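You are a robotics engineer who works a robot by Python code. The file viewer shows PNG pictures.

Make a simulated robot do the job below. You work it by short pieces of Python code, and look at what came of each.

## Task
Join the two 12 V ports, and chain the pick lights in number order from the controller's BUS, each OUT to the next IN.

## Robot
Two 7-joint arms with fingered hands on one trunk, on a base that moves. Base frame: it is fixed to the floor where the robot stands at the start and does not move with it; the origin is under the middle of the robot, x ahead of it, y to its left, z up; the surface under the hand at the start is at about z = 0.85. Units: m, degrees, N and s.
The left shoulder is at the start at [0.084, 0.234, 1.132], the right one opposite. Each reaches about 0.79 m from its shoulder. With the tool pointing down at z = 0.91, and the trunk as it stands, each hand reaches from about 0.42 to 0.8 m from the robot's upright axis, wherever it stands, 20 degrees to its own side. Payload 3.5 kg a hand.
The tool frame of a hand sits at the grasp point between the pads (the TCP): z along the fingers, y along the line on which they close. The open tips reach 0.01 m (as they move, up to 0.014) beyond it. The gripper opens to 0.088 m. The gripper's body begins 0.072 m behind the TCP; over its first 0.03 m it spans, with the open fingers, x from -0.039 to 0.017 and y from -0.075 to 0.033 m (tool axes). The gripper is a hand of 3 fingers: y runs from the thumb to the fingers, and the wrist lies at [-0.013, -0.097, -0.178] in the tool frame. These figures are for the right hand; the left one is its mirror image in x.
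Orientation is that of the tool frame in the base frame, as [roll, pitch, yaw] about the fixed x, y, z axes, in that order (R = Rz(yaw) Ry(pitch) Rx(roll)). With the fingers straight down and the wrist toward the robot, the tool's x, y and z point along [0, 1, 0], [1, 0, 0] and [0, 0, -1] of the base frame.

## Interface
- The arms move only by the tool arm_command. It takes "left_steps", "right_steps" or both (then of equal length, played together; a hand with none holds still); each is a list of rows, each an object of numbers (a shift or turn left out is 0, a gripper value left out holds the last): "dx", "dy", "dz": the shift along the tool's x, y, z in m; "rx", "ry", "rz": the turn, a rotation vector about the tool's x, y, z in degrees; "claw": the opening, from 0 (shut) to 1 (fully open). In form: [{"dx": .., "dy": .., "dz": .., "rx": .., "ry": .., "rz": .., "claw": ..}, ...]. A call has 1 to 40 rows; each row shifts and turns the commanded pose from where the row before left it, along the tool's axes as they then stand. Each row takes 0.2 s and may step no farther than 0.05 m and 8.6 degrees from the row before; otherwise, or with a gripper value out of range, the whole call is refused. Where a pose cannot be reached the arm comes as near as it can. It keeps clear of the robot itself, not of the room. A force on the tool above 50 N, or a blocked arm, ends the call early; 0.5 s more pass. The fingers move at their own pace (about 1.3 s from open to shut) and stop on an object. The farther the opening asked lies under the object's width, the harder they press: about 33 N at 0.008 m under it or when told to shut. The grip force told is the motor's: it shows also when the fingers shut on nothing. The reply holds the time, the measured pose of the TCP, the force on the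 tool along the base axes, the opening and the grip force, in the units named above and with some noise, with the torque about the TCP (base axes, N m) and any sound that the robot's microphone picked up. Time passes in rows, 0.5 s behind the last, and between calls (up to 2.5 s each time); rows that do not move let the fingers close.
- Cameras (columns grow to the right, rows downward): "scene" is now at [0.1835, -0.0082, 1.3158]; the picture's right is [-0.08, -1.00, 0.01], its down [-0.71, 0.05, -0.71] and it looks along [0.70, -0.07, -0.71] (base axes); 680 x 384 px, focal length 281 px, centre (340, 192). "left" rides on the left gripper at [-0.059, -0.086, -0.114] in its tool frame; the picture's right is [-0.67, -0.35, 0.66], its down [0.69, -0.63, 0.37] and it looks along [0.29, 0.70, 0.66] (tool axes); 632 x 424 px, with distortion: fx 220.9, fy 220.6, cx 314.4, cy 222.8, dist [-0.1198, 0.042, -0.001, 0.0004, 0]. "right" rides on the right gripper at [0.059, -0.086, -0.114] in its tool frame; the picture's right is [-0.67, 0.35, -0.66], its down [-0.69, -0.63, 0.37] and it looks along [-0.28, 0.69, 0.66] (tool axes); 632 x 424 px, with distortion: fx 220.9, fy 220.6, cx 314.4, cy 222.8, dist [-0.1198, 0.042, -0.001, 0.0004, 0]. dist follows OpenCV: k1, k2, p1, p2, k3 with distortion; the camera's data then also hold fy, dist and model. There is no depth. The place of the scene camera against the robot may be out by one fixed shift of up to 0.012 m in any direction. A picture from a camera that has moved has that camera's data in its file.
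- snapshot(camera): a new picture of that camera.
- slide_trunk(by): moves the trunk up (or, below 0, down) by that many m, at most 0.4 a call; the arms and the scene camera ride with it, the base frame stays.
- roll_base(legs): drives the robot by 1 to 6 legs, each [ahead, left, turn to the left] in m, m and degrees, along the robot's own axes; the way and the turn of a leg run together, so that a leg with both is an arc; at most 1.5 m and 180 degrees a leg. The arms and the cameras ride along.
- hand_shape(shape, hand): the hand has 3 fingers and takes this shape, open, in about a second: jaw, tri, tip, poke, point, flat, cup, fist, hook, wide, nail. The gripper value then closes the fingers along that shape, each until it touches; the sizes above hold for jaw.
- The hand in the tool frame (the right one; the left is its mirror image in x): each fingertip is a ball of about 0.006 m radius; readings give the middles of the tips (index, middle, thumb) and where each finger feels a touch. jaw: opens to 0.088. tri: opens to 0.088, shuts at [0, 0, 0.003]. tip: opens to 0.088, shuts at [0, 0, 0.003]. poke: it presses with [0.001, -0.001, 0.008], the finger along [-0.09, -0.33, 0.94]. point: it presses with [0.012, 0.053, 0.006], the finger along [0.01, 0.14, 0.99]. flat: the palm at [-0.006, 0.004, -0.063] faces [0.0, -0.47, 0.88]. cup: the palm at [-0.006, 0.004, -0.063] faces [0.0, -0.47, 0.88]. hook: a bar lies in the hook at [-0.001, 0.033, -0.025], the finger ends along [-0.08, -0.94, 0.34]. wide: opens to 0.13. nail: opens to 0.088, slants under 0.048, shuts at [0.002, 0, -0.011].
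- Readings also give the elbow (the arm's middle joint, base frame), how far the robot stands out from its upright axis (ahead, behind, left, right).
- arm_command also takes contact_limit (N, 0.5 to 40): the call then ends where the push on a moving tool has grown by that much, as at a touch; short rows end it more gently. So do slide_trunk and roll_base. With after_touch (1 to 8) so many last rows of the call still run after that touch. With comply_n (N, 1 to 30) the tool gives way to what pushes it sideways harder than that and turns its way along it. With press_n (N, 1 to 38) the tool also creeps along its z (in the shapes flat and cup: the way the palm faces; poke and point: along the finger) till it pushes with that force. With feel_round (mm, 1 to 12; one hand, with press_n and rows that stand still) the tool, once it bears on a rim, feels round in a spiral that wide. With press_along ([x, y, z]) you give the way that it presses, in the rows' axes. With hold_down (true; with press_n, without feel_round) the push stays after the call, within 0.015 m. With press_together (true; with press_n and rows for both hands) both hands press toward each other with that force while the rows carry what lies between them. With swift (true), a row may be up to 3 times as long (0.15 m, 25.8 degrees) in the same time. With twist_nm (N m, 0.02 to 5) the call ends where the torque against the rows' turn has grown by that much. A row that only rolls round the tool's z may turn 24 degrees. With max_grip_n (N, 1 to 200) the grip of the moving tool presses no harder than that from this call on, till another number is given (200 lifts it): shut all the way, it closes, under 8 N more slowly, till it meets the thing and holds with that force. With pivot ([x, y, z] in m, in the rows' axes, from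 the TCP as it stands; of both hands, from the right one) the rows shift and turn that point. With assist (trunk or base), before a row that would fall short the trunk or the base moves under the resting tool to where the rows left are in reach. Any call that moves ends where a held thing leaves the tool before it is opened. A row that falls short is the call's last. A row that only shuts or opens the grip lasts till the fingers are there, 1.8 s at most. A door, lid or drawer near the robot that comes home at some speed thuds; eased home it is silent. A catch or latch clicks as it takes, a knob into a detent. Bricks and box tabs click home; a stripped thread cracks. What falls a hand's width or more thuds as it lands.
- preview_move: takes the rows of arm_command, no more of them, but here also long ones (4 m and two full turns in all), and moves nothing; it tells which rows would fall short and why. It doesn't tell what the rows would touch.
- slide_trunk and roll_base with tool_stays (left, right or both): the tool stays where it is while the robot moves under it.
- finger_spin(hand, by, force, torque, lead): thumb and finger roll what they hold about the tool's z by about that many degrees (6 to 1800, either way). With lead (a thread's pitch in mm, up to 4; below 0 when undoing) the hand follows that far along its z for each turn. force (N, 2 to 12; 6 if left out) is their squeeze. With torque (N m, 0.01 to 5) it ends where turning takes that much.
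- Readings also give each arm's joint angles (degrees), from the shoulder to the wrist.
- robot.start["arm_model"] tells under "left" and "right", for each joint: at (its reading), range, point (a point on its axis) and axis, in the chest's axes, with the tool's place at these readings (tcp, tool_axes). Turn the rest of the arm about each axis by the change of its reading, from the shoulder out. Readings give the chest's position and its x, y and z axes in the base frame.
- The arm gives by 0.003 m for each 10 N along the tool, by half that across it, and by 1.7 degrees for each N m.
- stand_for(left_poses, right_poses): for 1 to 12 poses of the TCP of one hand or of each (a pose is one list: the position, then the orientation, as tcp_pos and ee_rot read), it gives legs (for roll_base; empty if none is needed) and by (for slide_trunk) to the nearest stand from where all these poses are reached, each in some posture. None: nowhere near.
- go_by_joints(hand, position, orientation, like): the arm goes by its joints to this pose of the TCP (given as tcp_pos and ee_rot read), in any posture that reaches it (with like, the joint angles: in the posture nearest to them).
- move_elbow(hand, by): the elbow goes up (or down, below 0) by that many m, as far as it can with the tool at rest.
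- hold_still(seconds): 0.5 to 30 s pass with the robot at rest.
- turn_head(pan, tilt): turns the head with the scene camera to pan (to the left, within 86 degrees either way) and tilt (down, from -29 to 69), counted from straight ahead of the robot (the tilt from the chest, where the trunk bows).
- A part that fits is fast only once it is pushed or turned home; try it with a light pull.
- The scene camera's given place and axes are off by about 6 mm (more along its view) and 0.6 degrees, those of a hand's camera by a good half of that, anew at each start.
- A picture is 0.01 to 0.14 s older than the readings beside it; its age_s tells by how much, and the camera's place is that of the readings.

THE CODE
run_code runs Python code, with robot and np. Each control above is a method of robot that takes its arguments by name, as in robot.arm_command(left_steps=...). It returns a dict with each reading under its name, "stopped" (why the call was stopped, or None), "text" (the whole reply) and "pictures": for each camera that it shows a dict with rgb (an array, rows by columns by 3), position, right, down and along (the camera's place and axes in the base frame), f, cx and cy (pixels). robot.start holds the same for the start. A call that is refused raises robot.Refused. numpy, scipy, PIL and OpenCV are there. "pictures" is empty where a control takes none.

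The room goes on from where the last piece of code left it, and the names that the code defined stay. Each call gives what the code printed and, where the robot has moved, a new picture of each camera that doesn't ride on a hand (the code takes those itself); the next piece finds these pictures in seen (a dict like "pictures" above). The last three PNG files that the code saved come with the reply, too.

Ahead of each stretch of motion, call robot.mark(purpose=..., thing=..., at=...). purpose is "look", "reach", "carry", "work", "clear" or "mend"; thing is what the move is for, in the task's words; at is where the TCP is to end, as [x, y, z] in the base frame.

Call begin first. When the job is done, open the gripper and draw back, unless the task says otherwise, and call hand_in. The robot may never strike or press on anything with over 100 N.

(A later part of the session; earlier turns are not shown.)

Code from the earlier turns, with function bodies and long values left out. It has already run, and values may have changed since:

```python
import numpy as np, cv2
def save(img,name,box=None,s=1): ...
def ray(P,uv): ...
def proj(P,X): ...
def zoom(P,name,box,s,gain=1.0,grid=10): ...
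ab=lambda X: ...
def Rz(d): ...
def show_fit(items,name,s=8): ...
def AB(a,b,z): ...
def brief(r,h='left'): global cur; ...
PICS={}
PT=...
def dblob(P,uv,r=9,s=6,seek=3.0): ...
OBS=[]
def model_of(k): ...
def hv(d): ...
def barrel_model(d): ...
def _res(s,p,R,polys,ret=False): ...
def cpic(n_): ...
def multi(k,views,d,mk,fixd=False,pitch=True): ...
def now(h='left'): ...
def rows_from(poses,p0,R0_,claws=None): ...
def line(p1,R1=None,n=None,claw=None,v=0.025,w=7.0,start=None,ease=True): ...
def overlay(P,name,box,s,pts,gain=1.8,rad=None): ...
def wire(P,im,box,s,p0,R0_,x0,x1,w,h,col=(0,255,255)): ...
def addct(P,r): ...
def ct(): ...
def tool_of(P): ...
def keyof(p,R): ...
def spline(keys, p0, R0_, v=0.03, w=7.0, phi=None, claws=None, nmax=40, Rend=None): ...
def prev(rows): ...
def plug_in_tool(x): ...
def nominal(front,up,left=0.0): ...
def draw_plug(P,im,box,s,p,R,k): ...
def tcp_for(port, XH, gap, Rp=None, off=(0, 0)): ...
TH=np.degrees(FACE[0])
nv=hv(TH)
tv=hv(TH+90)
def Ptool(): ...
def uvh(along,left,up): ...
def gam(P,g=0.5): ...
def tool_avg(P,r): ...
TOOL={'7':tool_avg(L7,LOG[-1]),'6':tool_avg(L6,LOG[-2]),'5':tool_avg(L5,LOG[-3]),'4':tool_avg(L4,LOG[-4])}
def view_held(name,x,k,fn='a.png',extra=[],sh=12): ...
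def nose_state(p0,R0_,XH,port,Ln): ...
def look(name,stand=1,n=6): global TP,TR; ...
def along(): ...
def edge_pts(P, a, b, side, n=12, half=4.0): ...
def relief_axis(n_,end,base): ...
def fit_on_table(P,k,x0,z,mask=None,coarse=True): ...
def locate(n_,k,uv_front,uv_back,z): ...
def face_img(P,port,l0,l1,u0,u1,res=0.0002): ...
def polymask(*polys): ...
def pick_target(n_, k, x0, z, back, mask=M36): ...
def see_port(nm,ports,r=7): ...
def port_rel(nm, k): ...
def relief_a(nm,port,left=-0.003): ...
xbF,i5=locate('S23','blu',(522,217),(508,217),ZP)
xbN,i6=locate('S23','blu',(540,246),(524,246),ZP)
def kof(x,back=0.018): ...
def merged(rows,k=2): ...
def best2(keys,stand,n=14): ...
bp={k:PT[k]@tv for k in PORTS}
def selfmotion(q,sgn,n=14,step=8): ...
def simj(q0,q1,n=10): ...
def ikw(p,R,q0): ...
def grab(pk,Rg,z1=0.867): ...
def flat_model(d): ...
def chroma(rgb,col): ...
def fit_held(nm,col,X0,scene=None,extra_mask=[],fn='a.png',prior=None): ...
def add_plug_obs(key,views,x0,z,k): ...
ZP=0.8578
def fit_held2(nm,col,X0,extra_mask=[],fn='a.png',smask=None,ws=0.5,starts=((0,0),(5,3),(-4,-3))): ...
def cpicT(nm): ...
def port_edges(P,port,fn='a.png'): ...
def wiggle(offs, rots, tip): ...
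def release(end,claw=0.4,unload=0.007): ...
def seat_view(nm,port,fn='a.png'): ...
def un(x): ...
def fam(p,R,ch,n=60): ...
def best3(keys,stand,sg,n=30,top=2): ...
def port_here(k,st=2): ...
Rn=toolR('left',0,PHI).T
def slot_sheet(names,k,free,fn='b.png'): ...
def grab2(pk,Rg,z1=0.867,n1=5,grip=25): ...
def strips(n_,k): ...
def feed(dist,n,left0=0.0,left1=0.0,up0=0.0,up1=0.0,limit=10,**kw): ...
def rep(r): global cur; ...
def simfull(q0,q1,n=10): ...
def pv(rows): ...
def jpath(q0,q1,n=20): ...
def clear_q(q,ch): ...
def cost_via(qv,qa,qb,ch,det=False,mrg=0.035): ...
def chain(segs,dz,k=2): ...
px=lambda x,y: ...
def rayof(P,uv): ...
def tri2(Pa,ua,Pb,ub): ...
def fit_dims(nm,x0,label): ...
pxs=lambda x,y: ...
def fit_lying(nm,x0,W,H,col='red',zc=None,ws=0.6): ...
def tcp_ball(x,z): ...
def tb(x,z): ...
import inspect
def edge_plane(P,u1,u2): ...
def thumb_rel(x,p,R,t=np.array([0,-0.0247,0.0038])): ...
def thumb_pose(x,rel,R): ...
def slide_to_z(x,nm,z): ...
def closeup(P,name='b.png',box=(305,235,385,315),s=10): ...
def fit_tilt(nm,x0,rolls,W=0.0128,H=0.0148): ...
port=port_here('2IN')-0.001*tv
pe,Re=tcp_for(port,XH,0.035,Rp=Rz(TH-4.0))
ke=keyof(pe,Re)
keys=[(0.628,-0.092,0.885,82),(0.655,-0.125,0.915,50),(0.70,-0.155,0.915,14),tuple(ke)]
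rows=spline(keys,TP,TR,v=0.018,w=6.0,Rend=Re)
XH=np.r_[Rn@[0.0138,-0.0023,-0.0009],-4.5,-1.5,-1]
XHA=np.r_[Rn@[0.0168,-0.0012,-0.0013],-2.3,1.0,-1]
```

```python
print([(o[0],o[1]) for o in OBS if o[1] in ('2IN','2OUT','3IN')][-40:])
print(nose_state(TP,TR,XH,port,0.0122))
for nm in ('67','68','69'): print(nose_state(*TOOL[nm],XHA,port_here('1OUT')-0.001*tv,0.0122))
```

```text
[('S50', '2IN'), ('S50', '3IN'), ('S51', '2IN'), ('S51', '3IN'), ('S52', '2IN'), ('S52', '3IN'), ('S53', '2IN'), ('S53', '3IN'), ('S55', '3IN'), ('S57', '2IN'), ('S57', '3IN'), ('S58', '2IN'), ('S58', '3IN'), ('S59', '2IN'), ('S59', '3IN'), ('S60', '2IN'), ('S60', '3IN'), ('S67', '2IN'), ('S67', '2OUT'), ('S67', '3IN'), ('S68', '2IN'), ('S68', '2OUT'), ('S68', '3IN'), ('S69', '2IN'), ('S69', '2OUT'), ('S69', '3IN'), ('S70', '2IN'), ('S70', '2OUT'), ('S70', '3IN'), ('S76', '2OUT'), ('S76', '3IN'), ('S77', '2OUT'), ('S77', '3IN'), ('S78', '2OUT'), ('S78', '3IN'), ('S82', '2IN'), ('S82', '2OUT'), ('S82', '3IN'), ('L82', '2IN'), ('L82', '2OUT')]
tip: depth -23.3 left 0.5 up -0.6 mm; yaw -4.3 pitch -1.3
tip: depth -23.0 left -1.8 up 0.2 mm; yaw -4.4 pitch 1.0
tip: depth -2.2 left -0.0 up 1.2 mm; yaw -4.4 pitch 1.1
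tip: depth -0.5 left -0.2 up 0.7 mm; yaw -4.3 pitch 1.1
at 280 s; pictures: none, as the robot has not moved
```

```python
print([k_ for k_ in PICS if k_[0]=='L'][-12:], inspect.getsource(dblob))
tri_={}
for k in ('2IN','2OUT'):
    A=np.zeros((3,3)); b=np.zeros(3)
    for nm in ('82','84','87','89','93','94','95','76'):
        Pc=cpicT(nm); u0=proj(Pc,port_here(k))
        if not(12<u0[0]<620 and 12<u0[1]<412): continue
        if nm in ('95','76'): continue
        uv=dblob(Pc,u0,r=6,seek=3); v=ray(Pc,uv); v/=np.linalg.norm(v); t=(port_here(k)-Pc['position'])@nv/(v@nv); d=Pc['position']+t*v-port_here(k)
        print(k,nm,u0.round(1),'on face: left %.1f up %.1f'%(d@tv*1e3,d[2]*1e3),'ray slope left %.2f up %.2f'%(v@tv/(v@nv),v[2]/(v@nv)))
for nm in ('76','77','95'): print(nm); port_edges(cpicT(nm),port)
print({k:ab(port_here(k)) for k in bp})
```

```text
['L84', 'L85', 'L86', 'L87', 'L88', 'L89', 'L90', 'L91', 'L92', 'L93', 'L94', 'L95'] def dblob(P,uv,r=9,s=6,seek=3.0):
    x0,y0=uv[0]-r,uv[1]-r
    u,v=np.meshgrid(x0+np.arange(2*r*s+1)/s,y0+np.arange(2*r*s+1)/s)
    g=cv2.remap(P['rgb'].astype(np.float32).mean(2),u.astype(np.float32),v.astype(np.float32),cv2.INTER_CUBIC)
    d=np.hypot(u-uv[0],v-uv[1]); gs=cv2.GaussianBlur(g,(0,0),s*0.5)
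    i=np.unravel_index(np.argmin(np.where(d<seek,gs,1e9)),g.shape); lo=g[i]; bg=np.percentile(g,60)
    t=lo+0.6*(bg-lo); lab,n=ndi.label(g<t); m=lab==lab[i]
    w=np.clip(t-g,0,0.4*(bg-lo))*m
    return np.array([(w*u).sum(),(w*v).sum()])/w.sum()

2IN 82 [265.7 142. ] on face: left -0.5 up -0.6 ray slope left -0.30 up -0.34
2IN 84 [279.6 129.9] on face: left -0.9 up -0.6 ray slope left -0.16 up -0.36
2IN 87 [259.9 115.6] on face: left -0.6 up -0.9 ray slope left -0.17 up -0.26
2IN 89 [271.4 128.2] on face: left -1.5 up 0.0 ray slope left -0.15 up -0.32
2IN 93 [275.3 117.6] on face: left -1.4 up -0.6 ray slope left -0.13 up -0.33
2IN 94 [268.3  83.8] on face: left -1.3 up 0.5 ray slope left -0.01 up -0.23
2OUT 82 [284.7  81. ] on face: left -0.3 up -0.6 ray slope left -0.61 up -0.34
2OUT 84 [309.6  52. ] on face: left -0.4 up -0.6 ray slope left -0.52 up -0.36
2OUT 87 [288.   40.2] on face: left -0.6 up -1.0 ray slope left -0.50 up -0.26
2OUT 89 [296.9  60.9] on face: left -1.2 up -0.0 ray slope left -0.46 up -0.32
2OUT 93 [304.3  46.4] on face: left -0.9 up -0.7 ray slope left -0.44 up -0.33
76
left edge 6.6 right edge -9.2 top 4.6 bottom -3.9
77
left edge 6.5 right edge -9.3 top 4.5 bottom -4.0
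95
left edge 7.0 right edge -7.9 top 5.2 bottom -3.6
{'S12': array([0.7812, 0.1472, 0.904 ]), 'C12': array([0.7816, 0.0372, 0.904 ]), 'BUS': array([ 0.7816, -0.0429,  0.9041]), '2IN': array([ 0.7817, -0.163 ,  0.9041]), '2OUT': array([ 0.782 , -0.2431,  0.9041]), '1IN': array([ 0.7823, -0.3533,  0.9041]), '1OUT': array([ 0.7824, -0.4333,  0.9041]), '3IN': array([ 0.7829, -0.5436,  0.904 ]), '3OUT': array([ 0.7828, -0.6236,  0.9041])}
at 280 s; pictures: a.png
```

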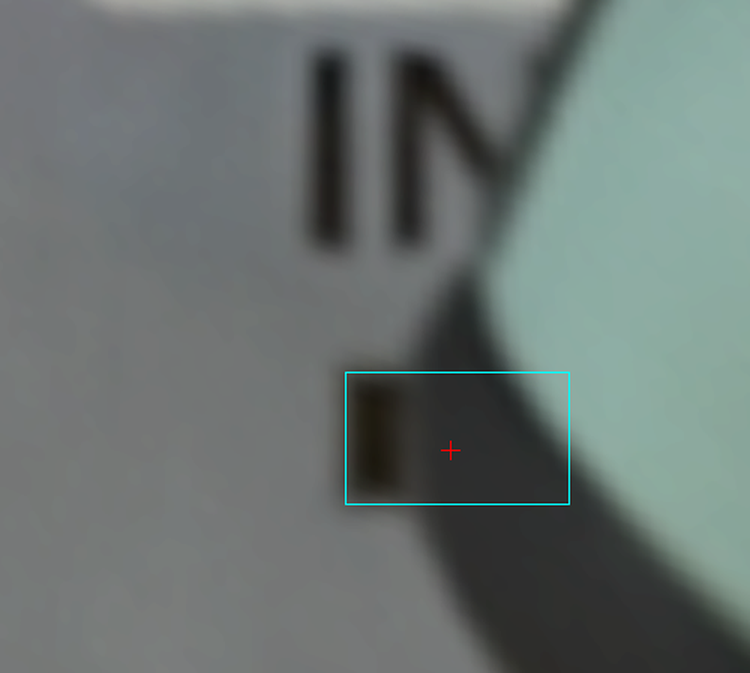

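```python
p1=TP+0.0228*nv-0.0008*tv+[0,0,0.0009]
robot.mark(purpose='carry',thing='red plug to the IN port of light 2',at=p1.tolist())
r=robot.arm_command(left_steps=line(p1,TR,n=5,start=(TP,TR)),contact_limit=3); rep(r)
P,S=look('96',stand=2,n=10); closeup(P,box=(280,215,390,345),s=7,name='c.png')
print(nose_state(TP,TR,XH,port,0.0122))
XH1=fit_held2('96','red',XH); print(nose_state(TP,TR,XH1,port,0.0122))
slot_sheet(['S93','S96'],'2IN',['2OUT','3IN','3OUT'])
```

```text
281.3 stopped: None | tcp [ 0.7546 -0.1615  0.9054 -0.2065] | F n,t,z -0.3 -0.0 -0.8 | open 0.0158 18.2 
  tips [[-0.005, 0.0133, 0.003], [0.0094, 0.0129, 0.0035], [-0.0011, -0.0087, 0.0011]] 
  touch [[-0.0053, 0.0094, 0.0022], [0.0087, 0.0096, 0.0019], [-0.0009, -0.0059, 0.0011]] []
tool [0.7718 0.0058 0.9048] [-179.89  -11.84   12.31] panel [ 0.7547 -0.1614  0.9048 -0.1963]
tip: depth -1.0 left -0.7 up -0.6 mm; yaw -4.7 pitch -1.7
  front [13.1 -1.5 -0.3] tip [24.3 -2.5 -1.1] ypr [-5.2 -3.8 -1.8] scene off [ 0.2 -1.2 -0.4] 1.617
  front [13.5 -1.8 -0.6] tip [24.7 -2.7 -1.2] ypr [-4.6 -3.  -2.6] scene off [ 0.2 -0.9 -0.2] 1.621
  front [13.5 -2.3 -1.1] tip [24.8 -3.4 -1.8] ypr [-5.5 -3.8 -2.9] scene off [ 0.4 -0.7 -0.4] 1.622
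tip: depth -1.8 left -0.1 up -0.5 mm; yaw -5.4 pitch -4.0
at 281 s; pictures: scene, c.png, a.png, b.png
```

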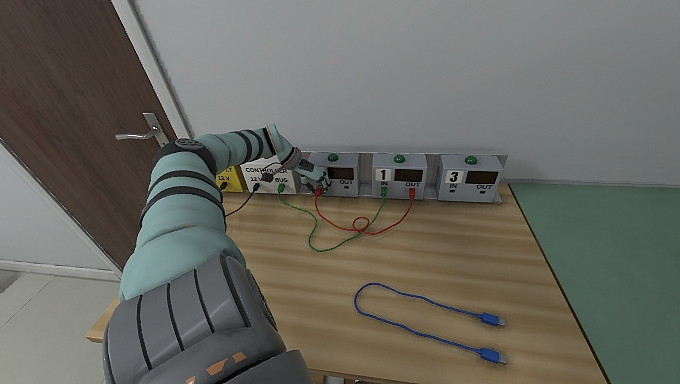

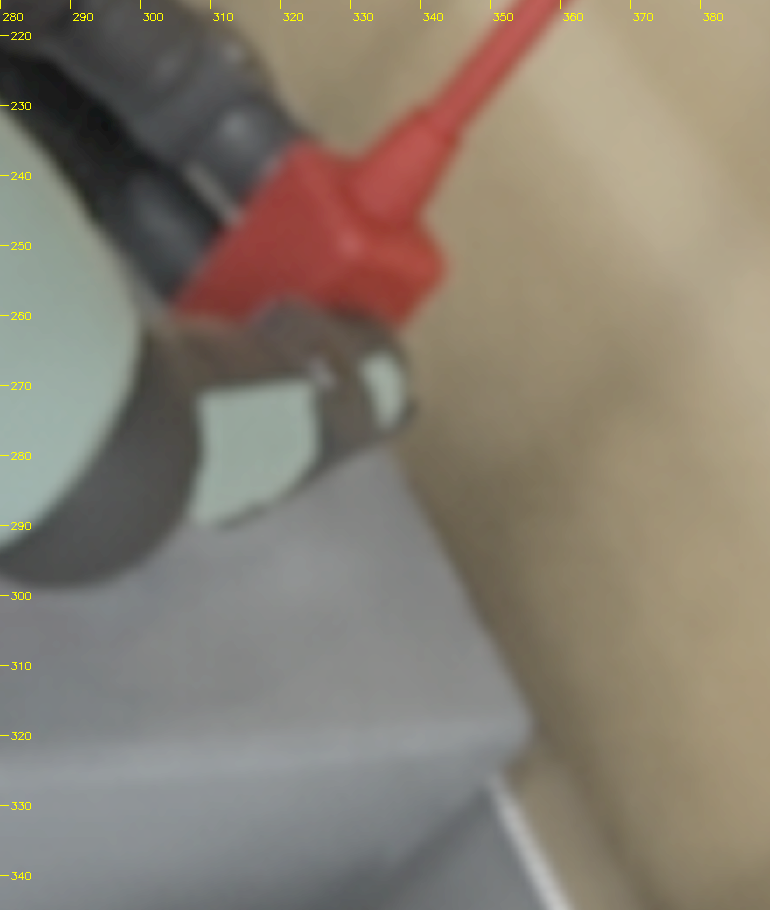

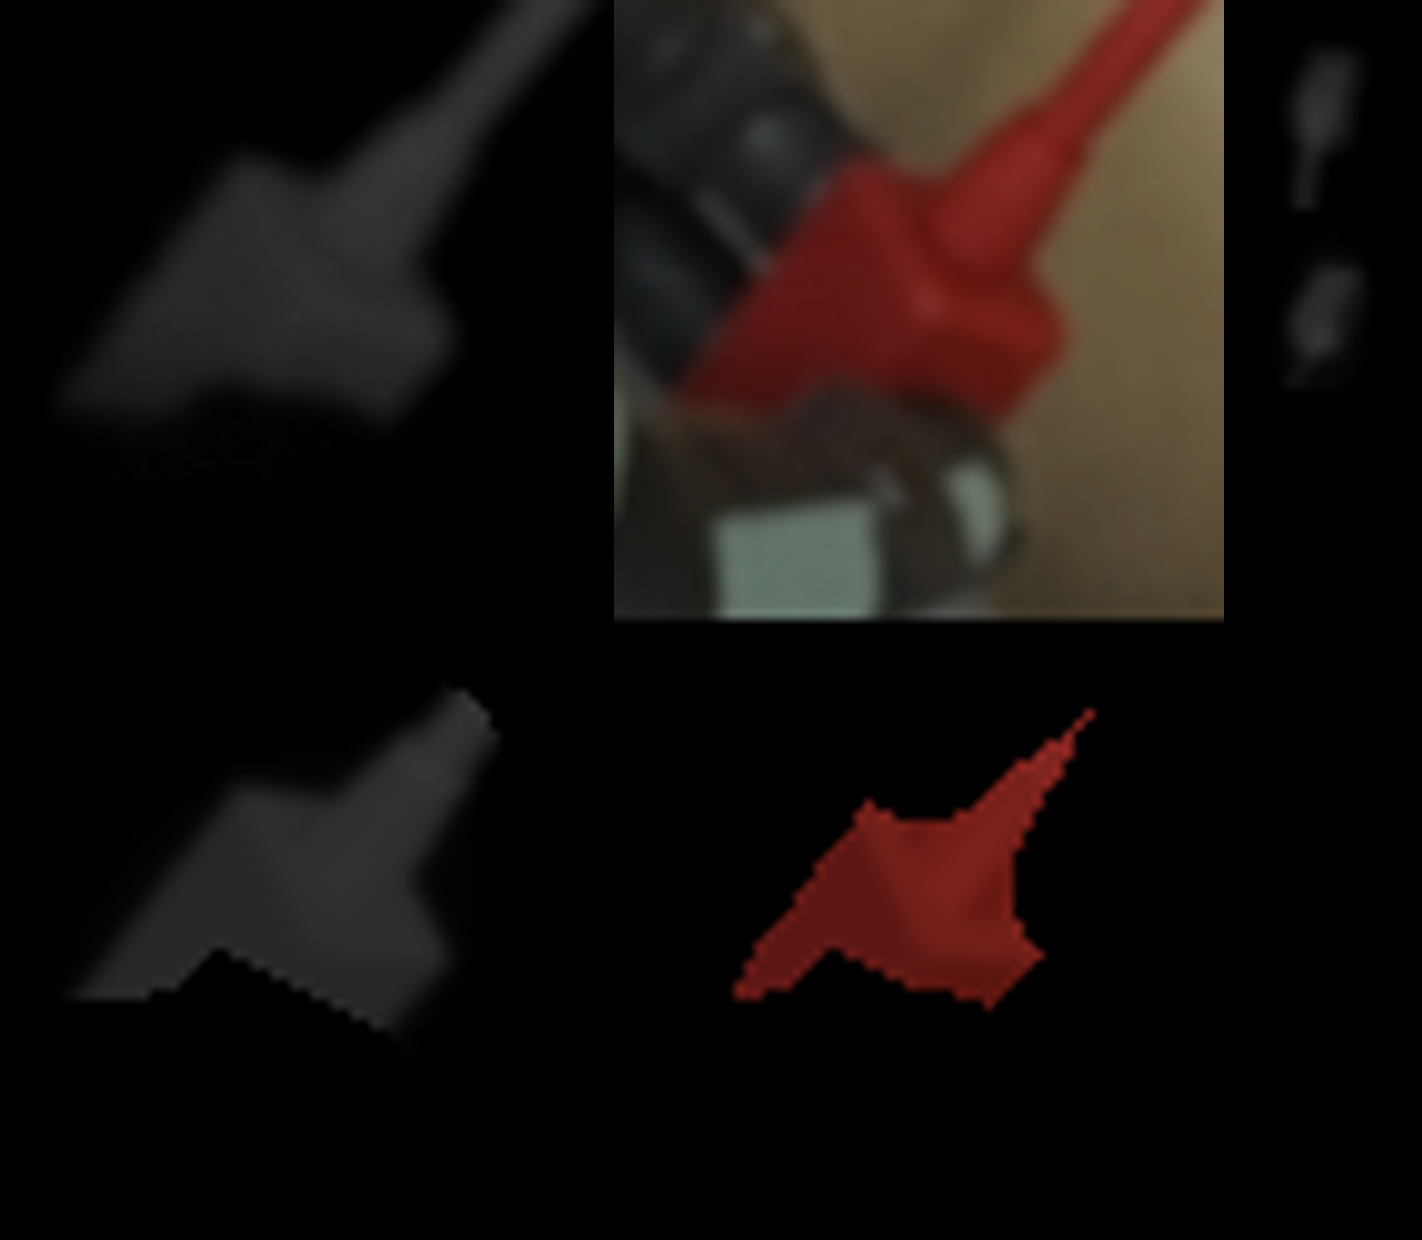

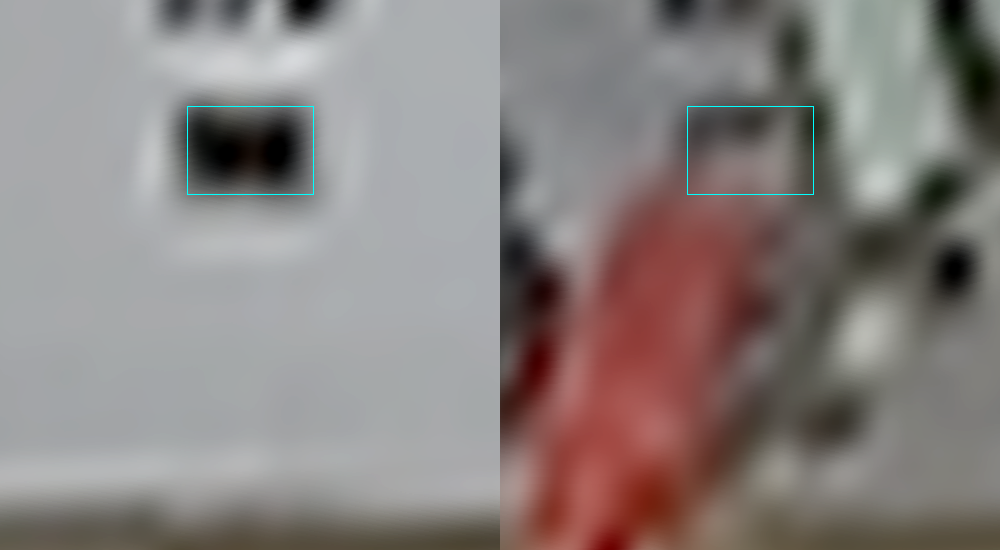

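```python
ims=[face_img(gam(cpic(n_),0.6),PT[k],-0.02,0.02,-0.03,0.015,0.0001) for n_,k in (('S68','1OUT'),('S69','1OUT'),('S96','2IN'))]
for im in ims: cv2.rectangle(im,(200-63,150-44),(200+63,150+44),(0,255,255),1)
save(np.clip(np.hstack(ims)*1.2,0,255).astype(np.uint8),'b.png')
for n_,k in (('S68','1OUT'),('S69','1OUT'),('S96','2IN'),('S93','2IN')):
    im=face_img(cpic(n_),PT[k],-0.012,0.012,-0.010,0.010,0.001).astype(float).mean(2); print(n_,im[3:14,8:14].mean(1).round(0))
```

```text
S68 [55. 46. 32. 17.  7.  7. 15. 26. 34. 36. 35.]
S69 [53. 45. 35. 26. 19. 18. 22. 28. 31. 31. 29.]
S96 [65. 54. 40. 26. 19. 22. 33. 46. 55. 58. 56.]
S93 [118.  98.  72.  45.  20.   4.   0.   0.   2.  11.  25.]
at 281 s; pictures: b.png
```

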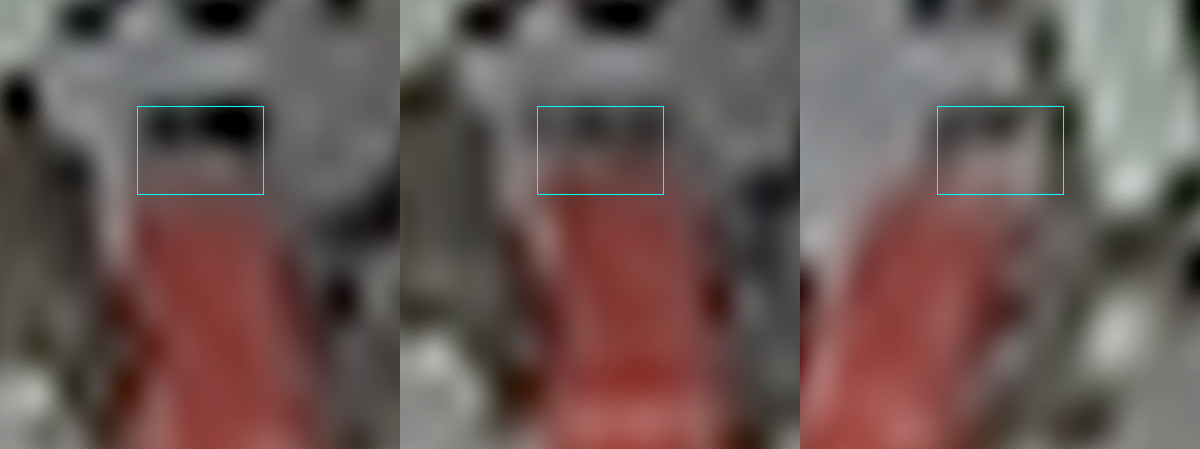

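```python
robot.mark(purpose='work',thing='red plug into the IN port of light 2',at=(TP+0.015*nv).tolist())
r=feed(0.0085,7,left0=0.0,left1=0.0006,up0=0.0005,up1=0.0,limit=9)
P,S=look('97',stand=2,n=6); closeup(P,box=(280,215,390,345),s=7,name='c.png')
XH1=fit_held2('97','red',XH,starts=((-4,-1),)); print(nose_state(TP,TR,XH1,port,0.0122))
slot_sheet(['S96','S97'],'2IN',['2OUT','3IN','3OUT'])
```

```text
283.1 stopped: None | tcp [ 0.7614 -0.1602  0.9047 -0.2065] | F n,t,z -6.1 -0.5 1.1 | open 0.0157 18.3 
  tips [[-0.0073, 0.0119, 0.0027], [0.0089, 0.0145, 0.0019], [-0.0009, -0.0099, 0.0012]] 
  touch [[-0.0055, 0.0099, 0.0021], [0.0089, 0.0114, 0.0022], [-0.0016, -0.0054, 0.0013]] []
tool [0.7783 0.0084 0.9046] [-179.84  -11.86   12.29] panel [ 0.7616 -0.1603  0.9046 -0.2149]
  front [12.7 -2.8 -1.3] tip [23.9 -4.4 -1.8] ypr [-8.3 -2.8 -2.4] scene off [ 0.2 -0.9 -0.3] 1.648
tip: depth 4.7 left -1.0 up -1.5 mm; yaw -8.5 pitch -3.0
at 283 s; pictures: scene, c.png, a.png, b.png
```

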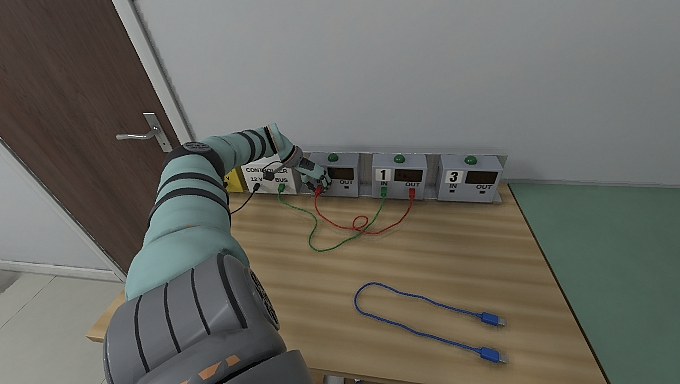

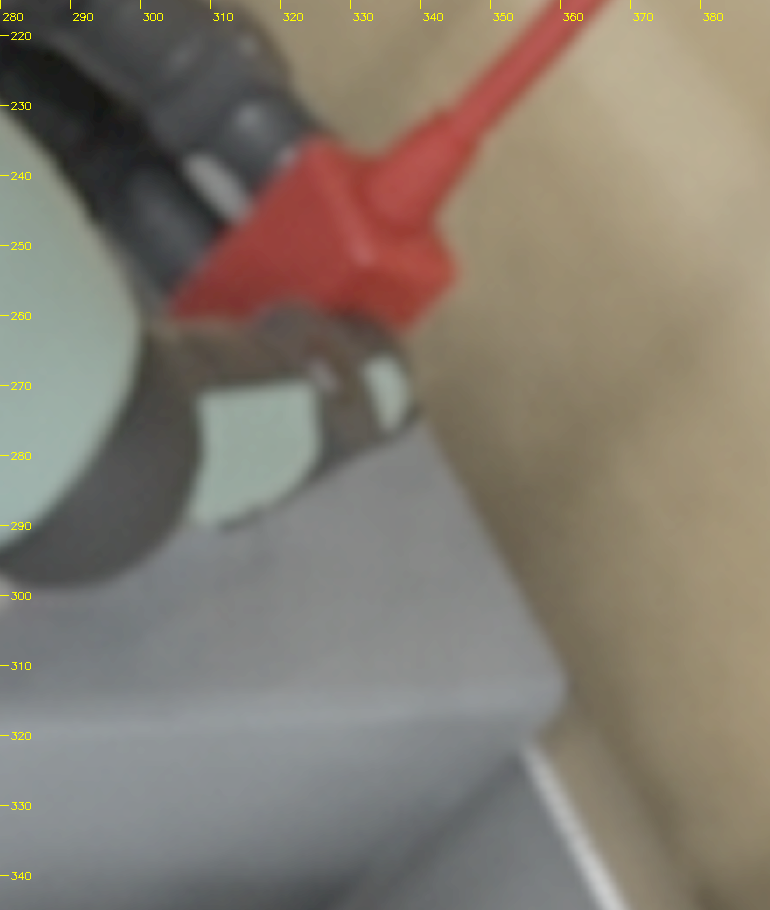

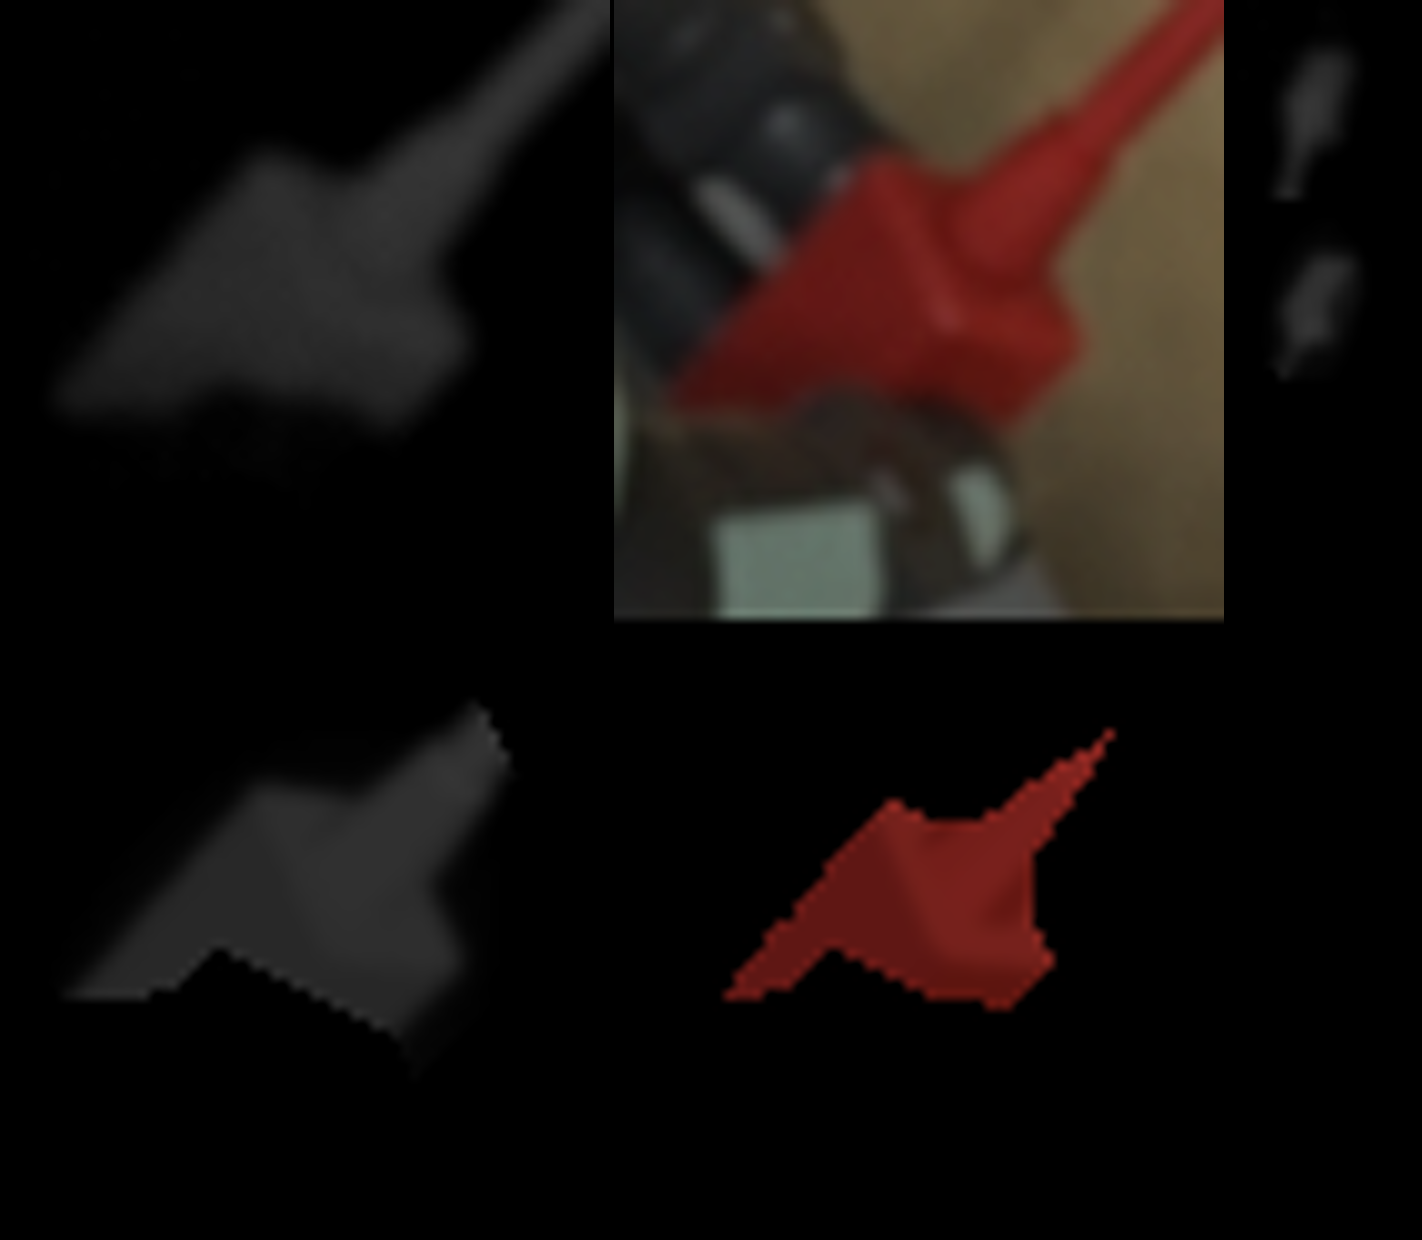

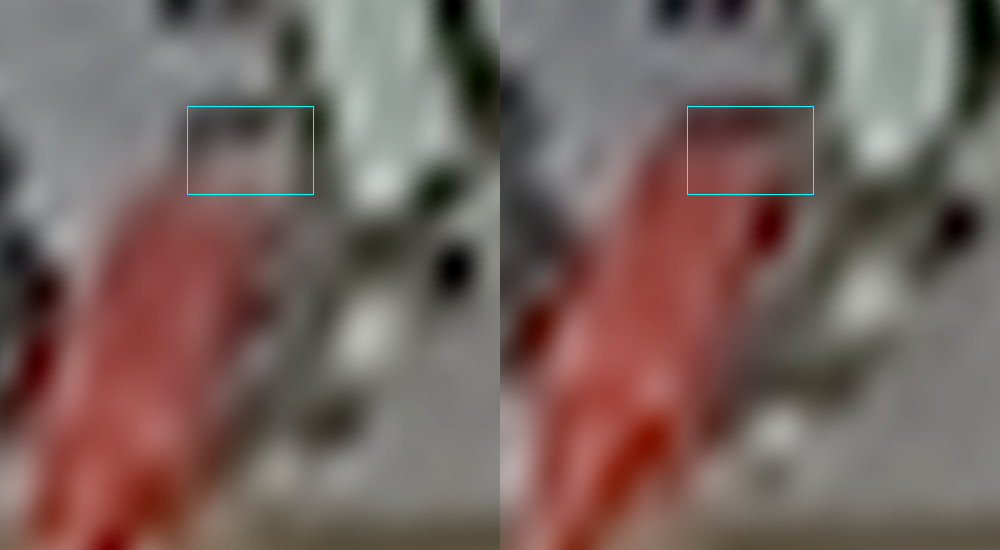

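```python
ps=[(TP+d/1000*nv+l/1000*tv+[0,0,u/1000],TR) for d,l,u in [(0.5,-1.0,0),(1.6,-1.6,0),(3,-1.9,0),(4.5,-2,0),(6,-2,0),(7.5,-2,0),(9,-2,-0.2),(10.4,-2,-0.4),(11.6,-2,-0.5)]]
r=robot.arm_command(left_steps=rows_from(ps,TP,TR),contact_limit=11); rep(r)
P,S=look('98',stand=2,n=6); closeup(P,box=(280,215,390,345),s=7,name='c.png')
XH1=fit_held2('98','red',XH1,starts=((-4,-1),)); print(nose_state(TP,TR,XH1,port,0.0122))
slot_sheet(['S97','S98'],'2IN',['2OUT','3IN','3OUT'])
```

```text
285.7 stopped: stopped in row 9 (left hand): the force on the tool changed by as much as was asked; the commanded pose now lies on the row's line, as far along as the tool got | tcp [ 0.7696 -0.1627  0.9047 -0.5065] | F n,t,z -8.0 0.9 0.7 | open 0.0158 17.8 
  tips [[-0.0077, 0.0133, 0.0027], [0.0076, 0.0132, 0.0019], [-0.0037, -0.01, 0.0016]] 
  touch [[-0.0081, 0.0109, 0.0017], [0.0095, 0.0098, 0.0029], [-0.0031, -0.0058, 0.0009]] ['heard: snap']
tool [0.7866 0.0075 0.9049] [-179.94  -11.57   12.05] panel [ 0.7696 -0.163   0.9049 -0.4531]
  front [11.1 -1.2 -1.1] tip [22.3 -2.1 -1.7] ypr [-4.9 -3.2 -3.3] scene off [-0.1 -0.8 -0.2] 1.733
tip: depth 11.1 left -1.3 up -1.2 mm; yaw -5.3 pitch -3.6
at 286 s; pictures: scene, c.png, a.png, b.png
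```

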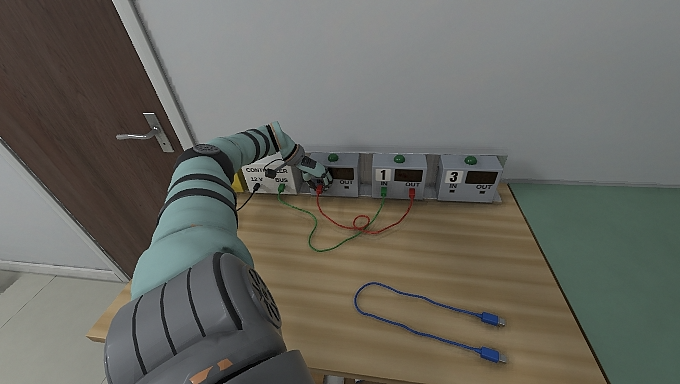

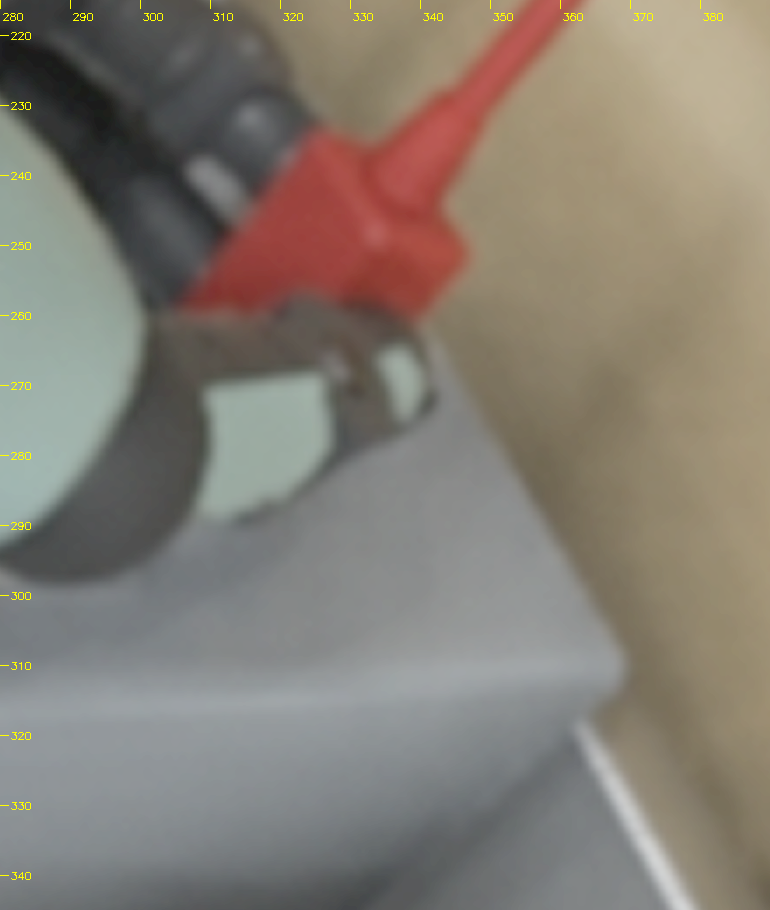

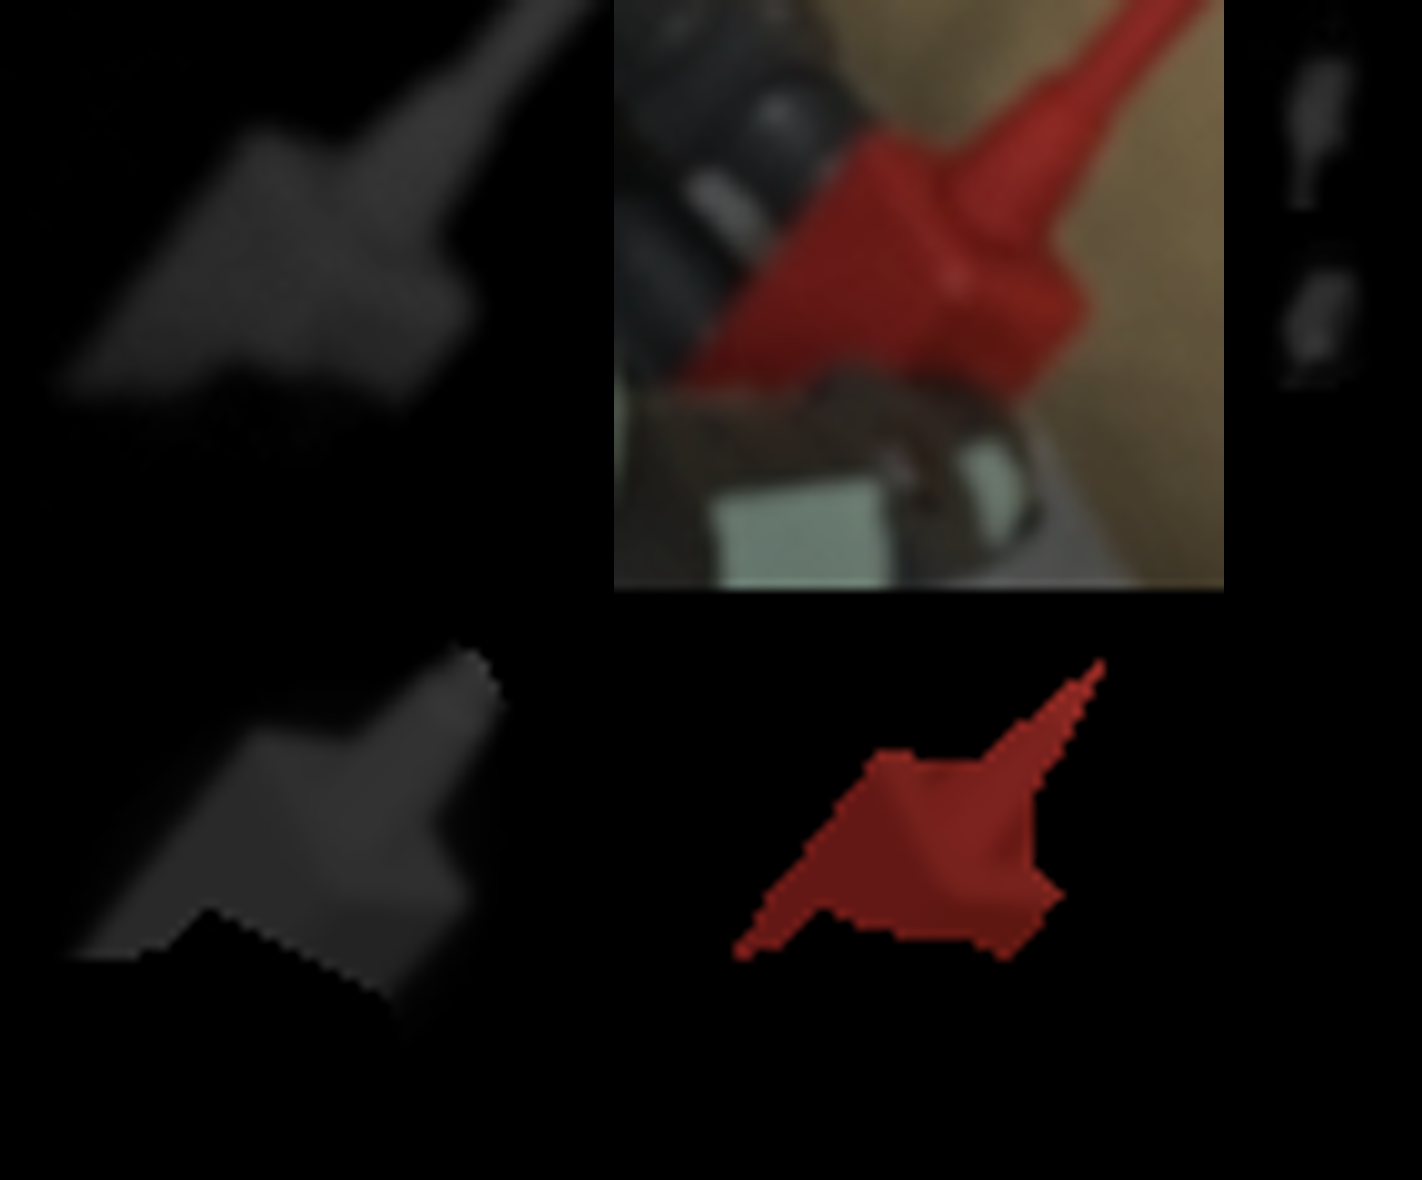

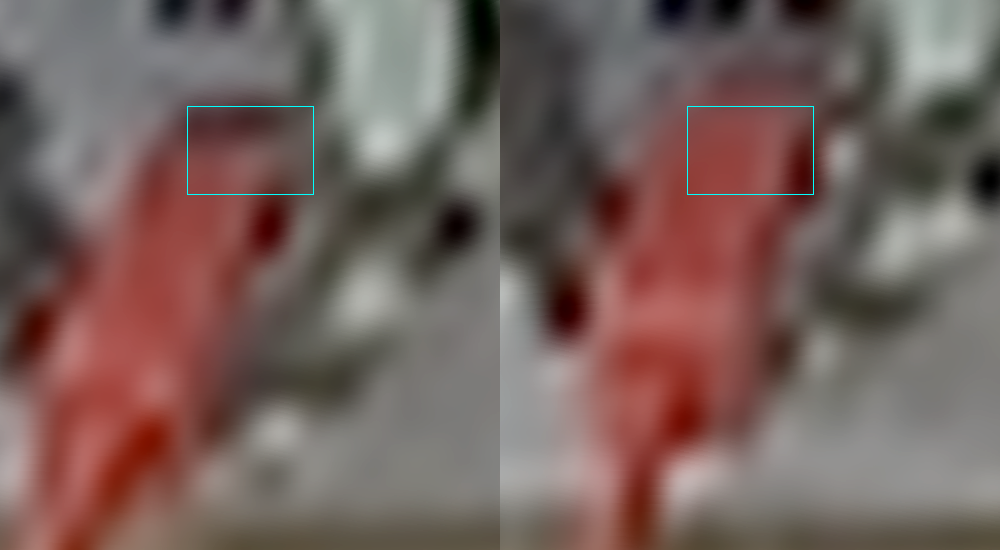

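```python
print(xbF,xbN)
Ps=cpic('S98'); xF,e,it=fit_on_table(Ps,'blu',xbF,ZP); xN,e2,it2=fit_on_table(Ps,'blu',xbN,ZP); show_fit([it,it2],'a.png',12)
print(ab(np.r_[xF[:2],ZP]),xF[2]-TH,ab(np.r_[xN[:2],ZP]),xN[2]-TH,e,e2)
off=port_here('1OUT')-PT['1OUT']; print('robot-frame offset',off@nv,off@tv)
pkF=np.r_[xF[:2],ZP]+off-0.0165*hv(xF[2]); aF,bF,_=ab(pkF); hF=((xF[2]-TH+2.5+180)%360)-180; print(aF,bF,hF)
segA=[(0.745,-0.163,0.935,-2),(0.69,-0.20,0.98,-12),(0.56,-0.40,0.975,-60),(aF+0.01,bF+0.015,0.925,hF+6),(aF,bF,0.889,hF)]
segB=[(aF,bF,0.862,hF)]
segC=[(aF+0.005,bF+0.01,0.895,hF+5),(0.54,-0.44,0.95,-60),(0.66,-0.28,0.955,-15),(0.705,-0.245,0.925,-2),(0.73,-0.242,0.905,0)]
segD=[(0.77,-0.242,0.905,0)]
pv(chain([segA,segB],0.0)[1:]); pv(chain([segA,segB,segC,segD],0.0,3)[1:])
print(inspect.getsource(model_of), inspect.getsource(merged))
```

```text
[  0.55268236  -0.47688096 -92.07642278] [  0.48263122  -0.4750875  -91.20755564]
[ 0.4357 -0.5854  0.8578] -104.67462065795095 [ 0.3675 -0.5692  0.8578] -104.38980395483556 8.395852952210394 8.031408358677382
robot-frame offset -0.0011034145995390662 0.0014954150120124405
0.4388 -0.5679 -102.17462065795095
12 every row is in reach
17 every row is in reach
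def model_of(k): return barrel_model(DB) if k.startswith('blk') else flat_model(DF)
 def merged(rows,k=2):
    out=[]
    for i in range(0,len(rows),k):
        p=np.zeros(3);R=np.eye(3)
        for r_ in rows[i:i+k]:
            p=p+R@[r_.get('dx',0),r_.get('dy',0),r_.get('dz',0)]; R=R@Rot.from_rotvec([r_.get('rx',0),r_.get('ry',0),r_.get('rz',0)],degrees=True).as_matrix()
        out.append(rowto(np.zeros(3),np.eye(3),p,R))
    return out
at 286 s; pictures: scene, a.png
```

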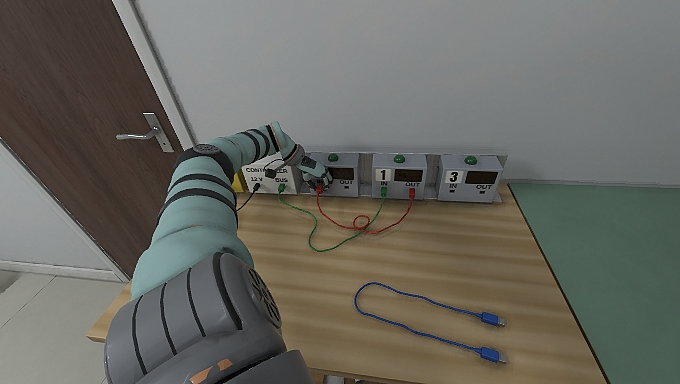

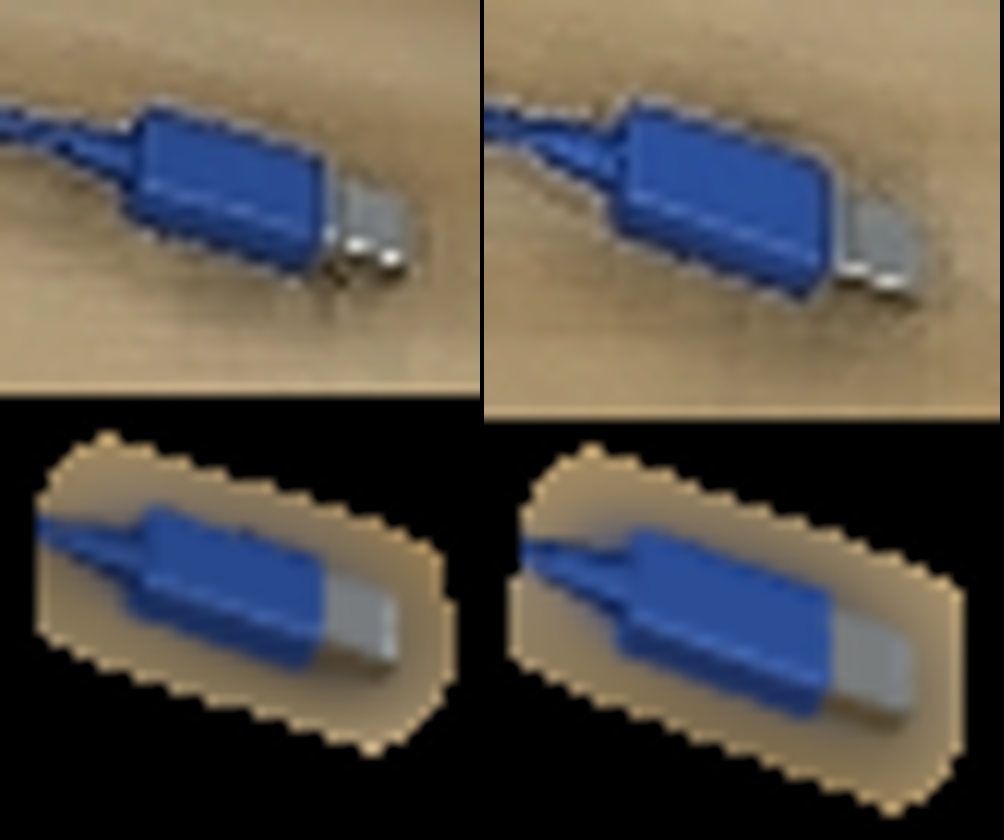

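```python
p1=TP-0.004*nv; p2=TP-0.02*nv+[0,0,0.026]
rowsA=line(p1,TR,n=1,start=(TP,TR))+rows_from([(p1,TR)]*3,p1,TR,[0.27,0.37,0.4])
keys=[keyof(p2,TR),(0.70,-0.19,0.975,-9),(0.56,-0.40,0.975,-60),(aF+0.01,bF+0.015,0.925,hF+6),(aF,bF,0.889,hF)]
rowsB=spline(keys,p1,TR,v=0.03,w=7.0); rows=rowsA+rowsB; print(len(rows))
if pv(rows):
    robot.mark(purpose='clear',thing='red plug',at=AB(0.70,-0.19,0.975).tolist())
    robot.mark(purpose='reach',thing='far blue plug',at=AB(aF,bF,0.889).tolist()) if False else None
    r=robot.arm_command(left_steps=rows[:4]+rowsB[:0]) if False else None
    print('ready')
    for i,r_ in enumerate(rowsB[:9]): print(i,np.round([r_['dx'],r_['dy'],r_['dz'],r_['rz']],4))
```

```text
27
27 every row is in reach
ready
0 [-0.0025  0.     -0.0086 -0.    ]
1 [-0.0069  0.0001 -0.0181 -0.    ]
2 [-0.0135  0.0052 -0.0257  1.6291]
3 [-0.0157  0.0136 -0.0227  4.0322]
4 [-0.0156  0.0163 -0.0077  4.2003]
5 [-0.0132  0.02   -0.0027  4.5578]
6 [-0.01    0.0242 -0.0021  5.1464]
7 [-0.0063  0.0273 -0.0013  5.5951]
8 [-0.0025  0.0293 -0.0005  5.904 ]
at 286 s; pictures: scene
```

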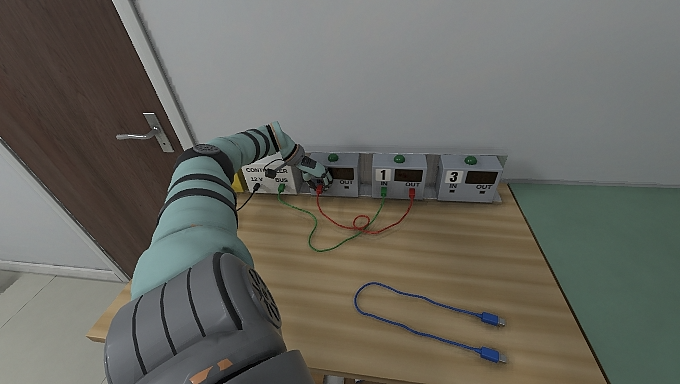

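```python
end=(0.71,-0.172,0.965,-5)
robot.mark(purpose='clear',thing='red plug',at=AB(*end[:3]).tolist())
r=robot.arm_command(left_steps=release(end,unload=0.004)); rep(r)
P,S=look('99',stand=2,n=6); seat_view('99',port_here('2IN'))
zoom(S,'c.png',(205,160,445,275),5,1.1,grid=0)
```

```text
289.4 stopped: None | tcp [ 0.7123 -0.1727  0.9634 -4.6065] | F n,t,z 0.3 -0.4 -0.6 | open 0.0329 0.2 
  tips [[-0.005, 0.0228, 0.0034], [0.0093, 0.0228, 0.0041], [0.0001, -0.0245, 0.0025]] 
  touch None []
tool [ 0.7328 -0.0142  0.9637] [-179.8   -12.45    7.88] panel [ 0.7124 -0.1725  0.9637 -4.6269]
at 289 s; pictures: scene, a.png, c.png
```

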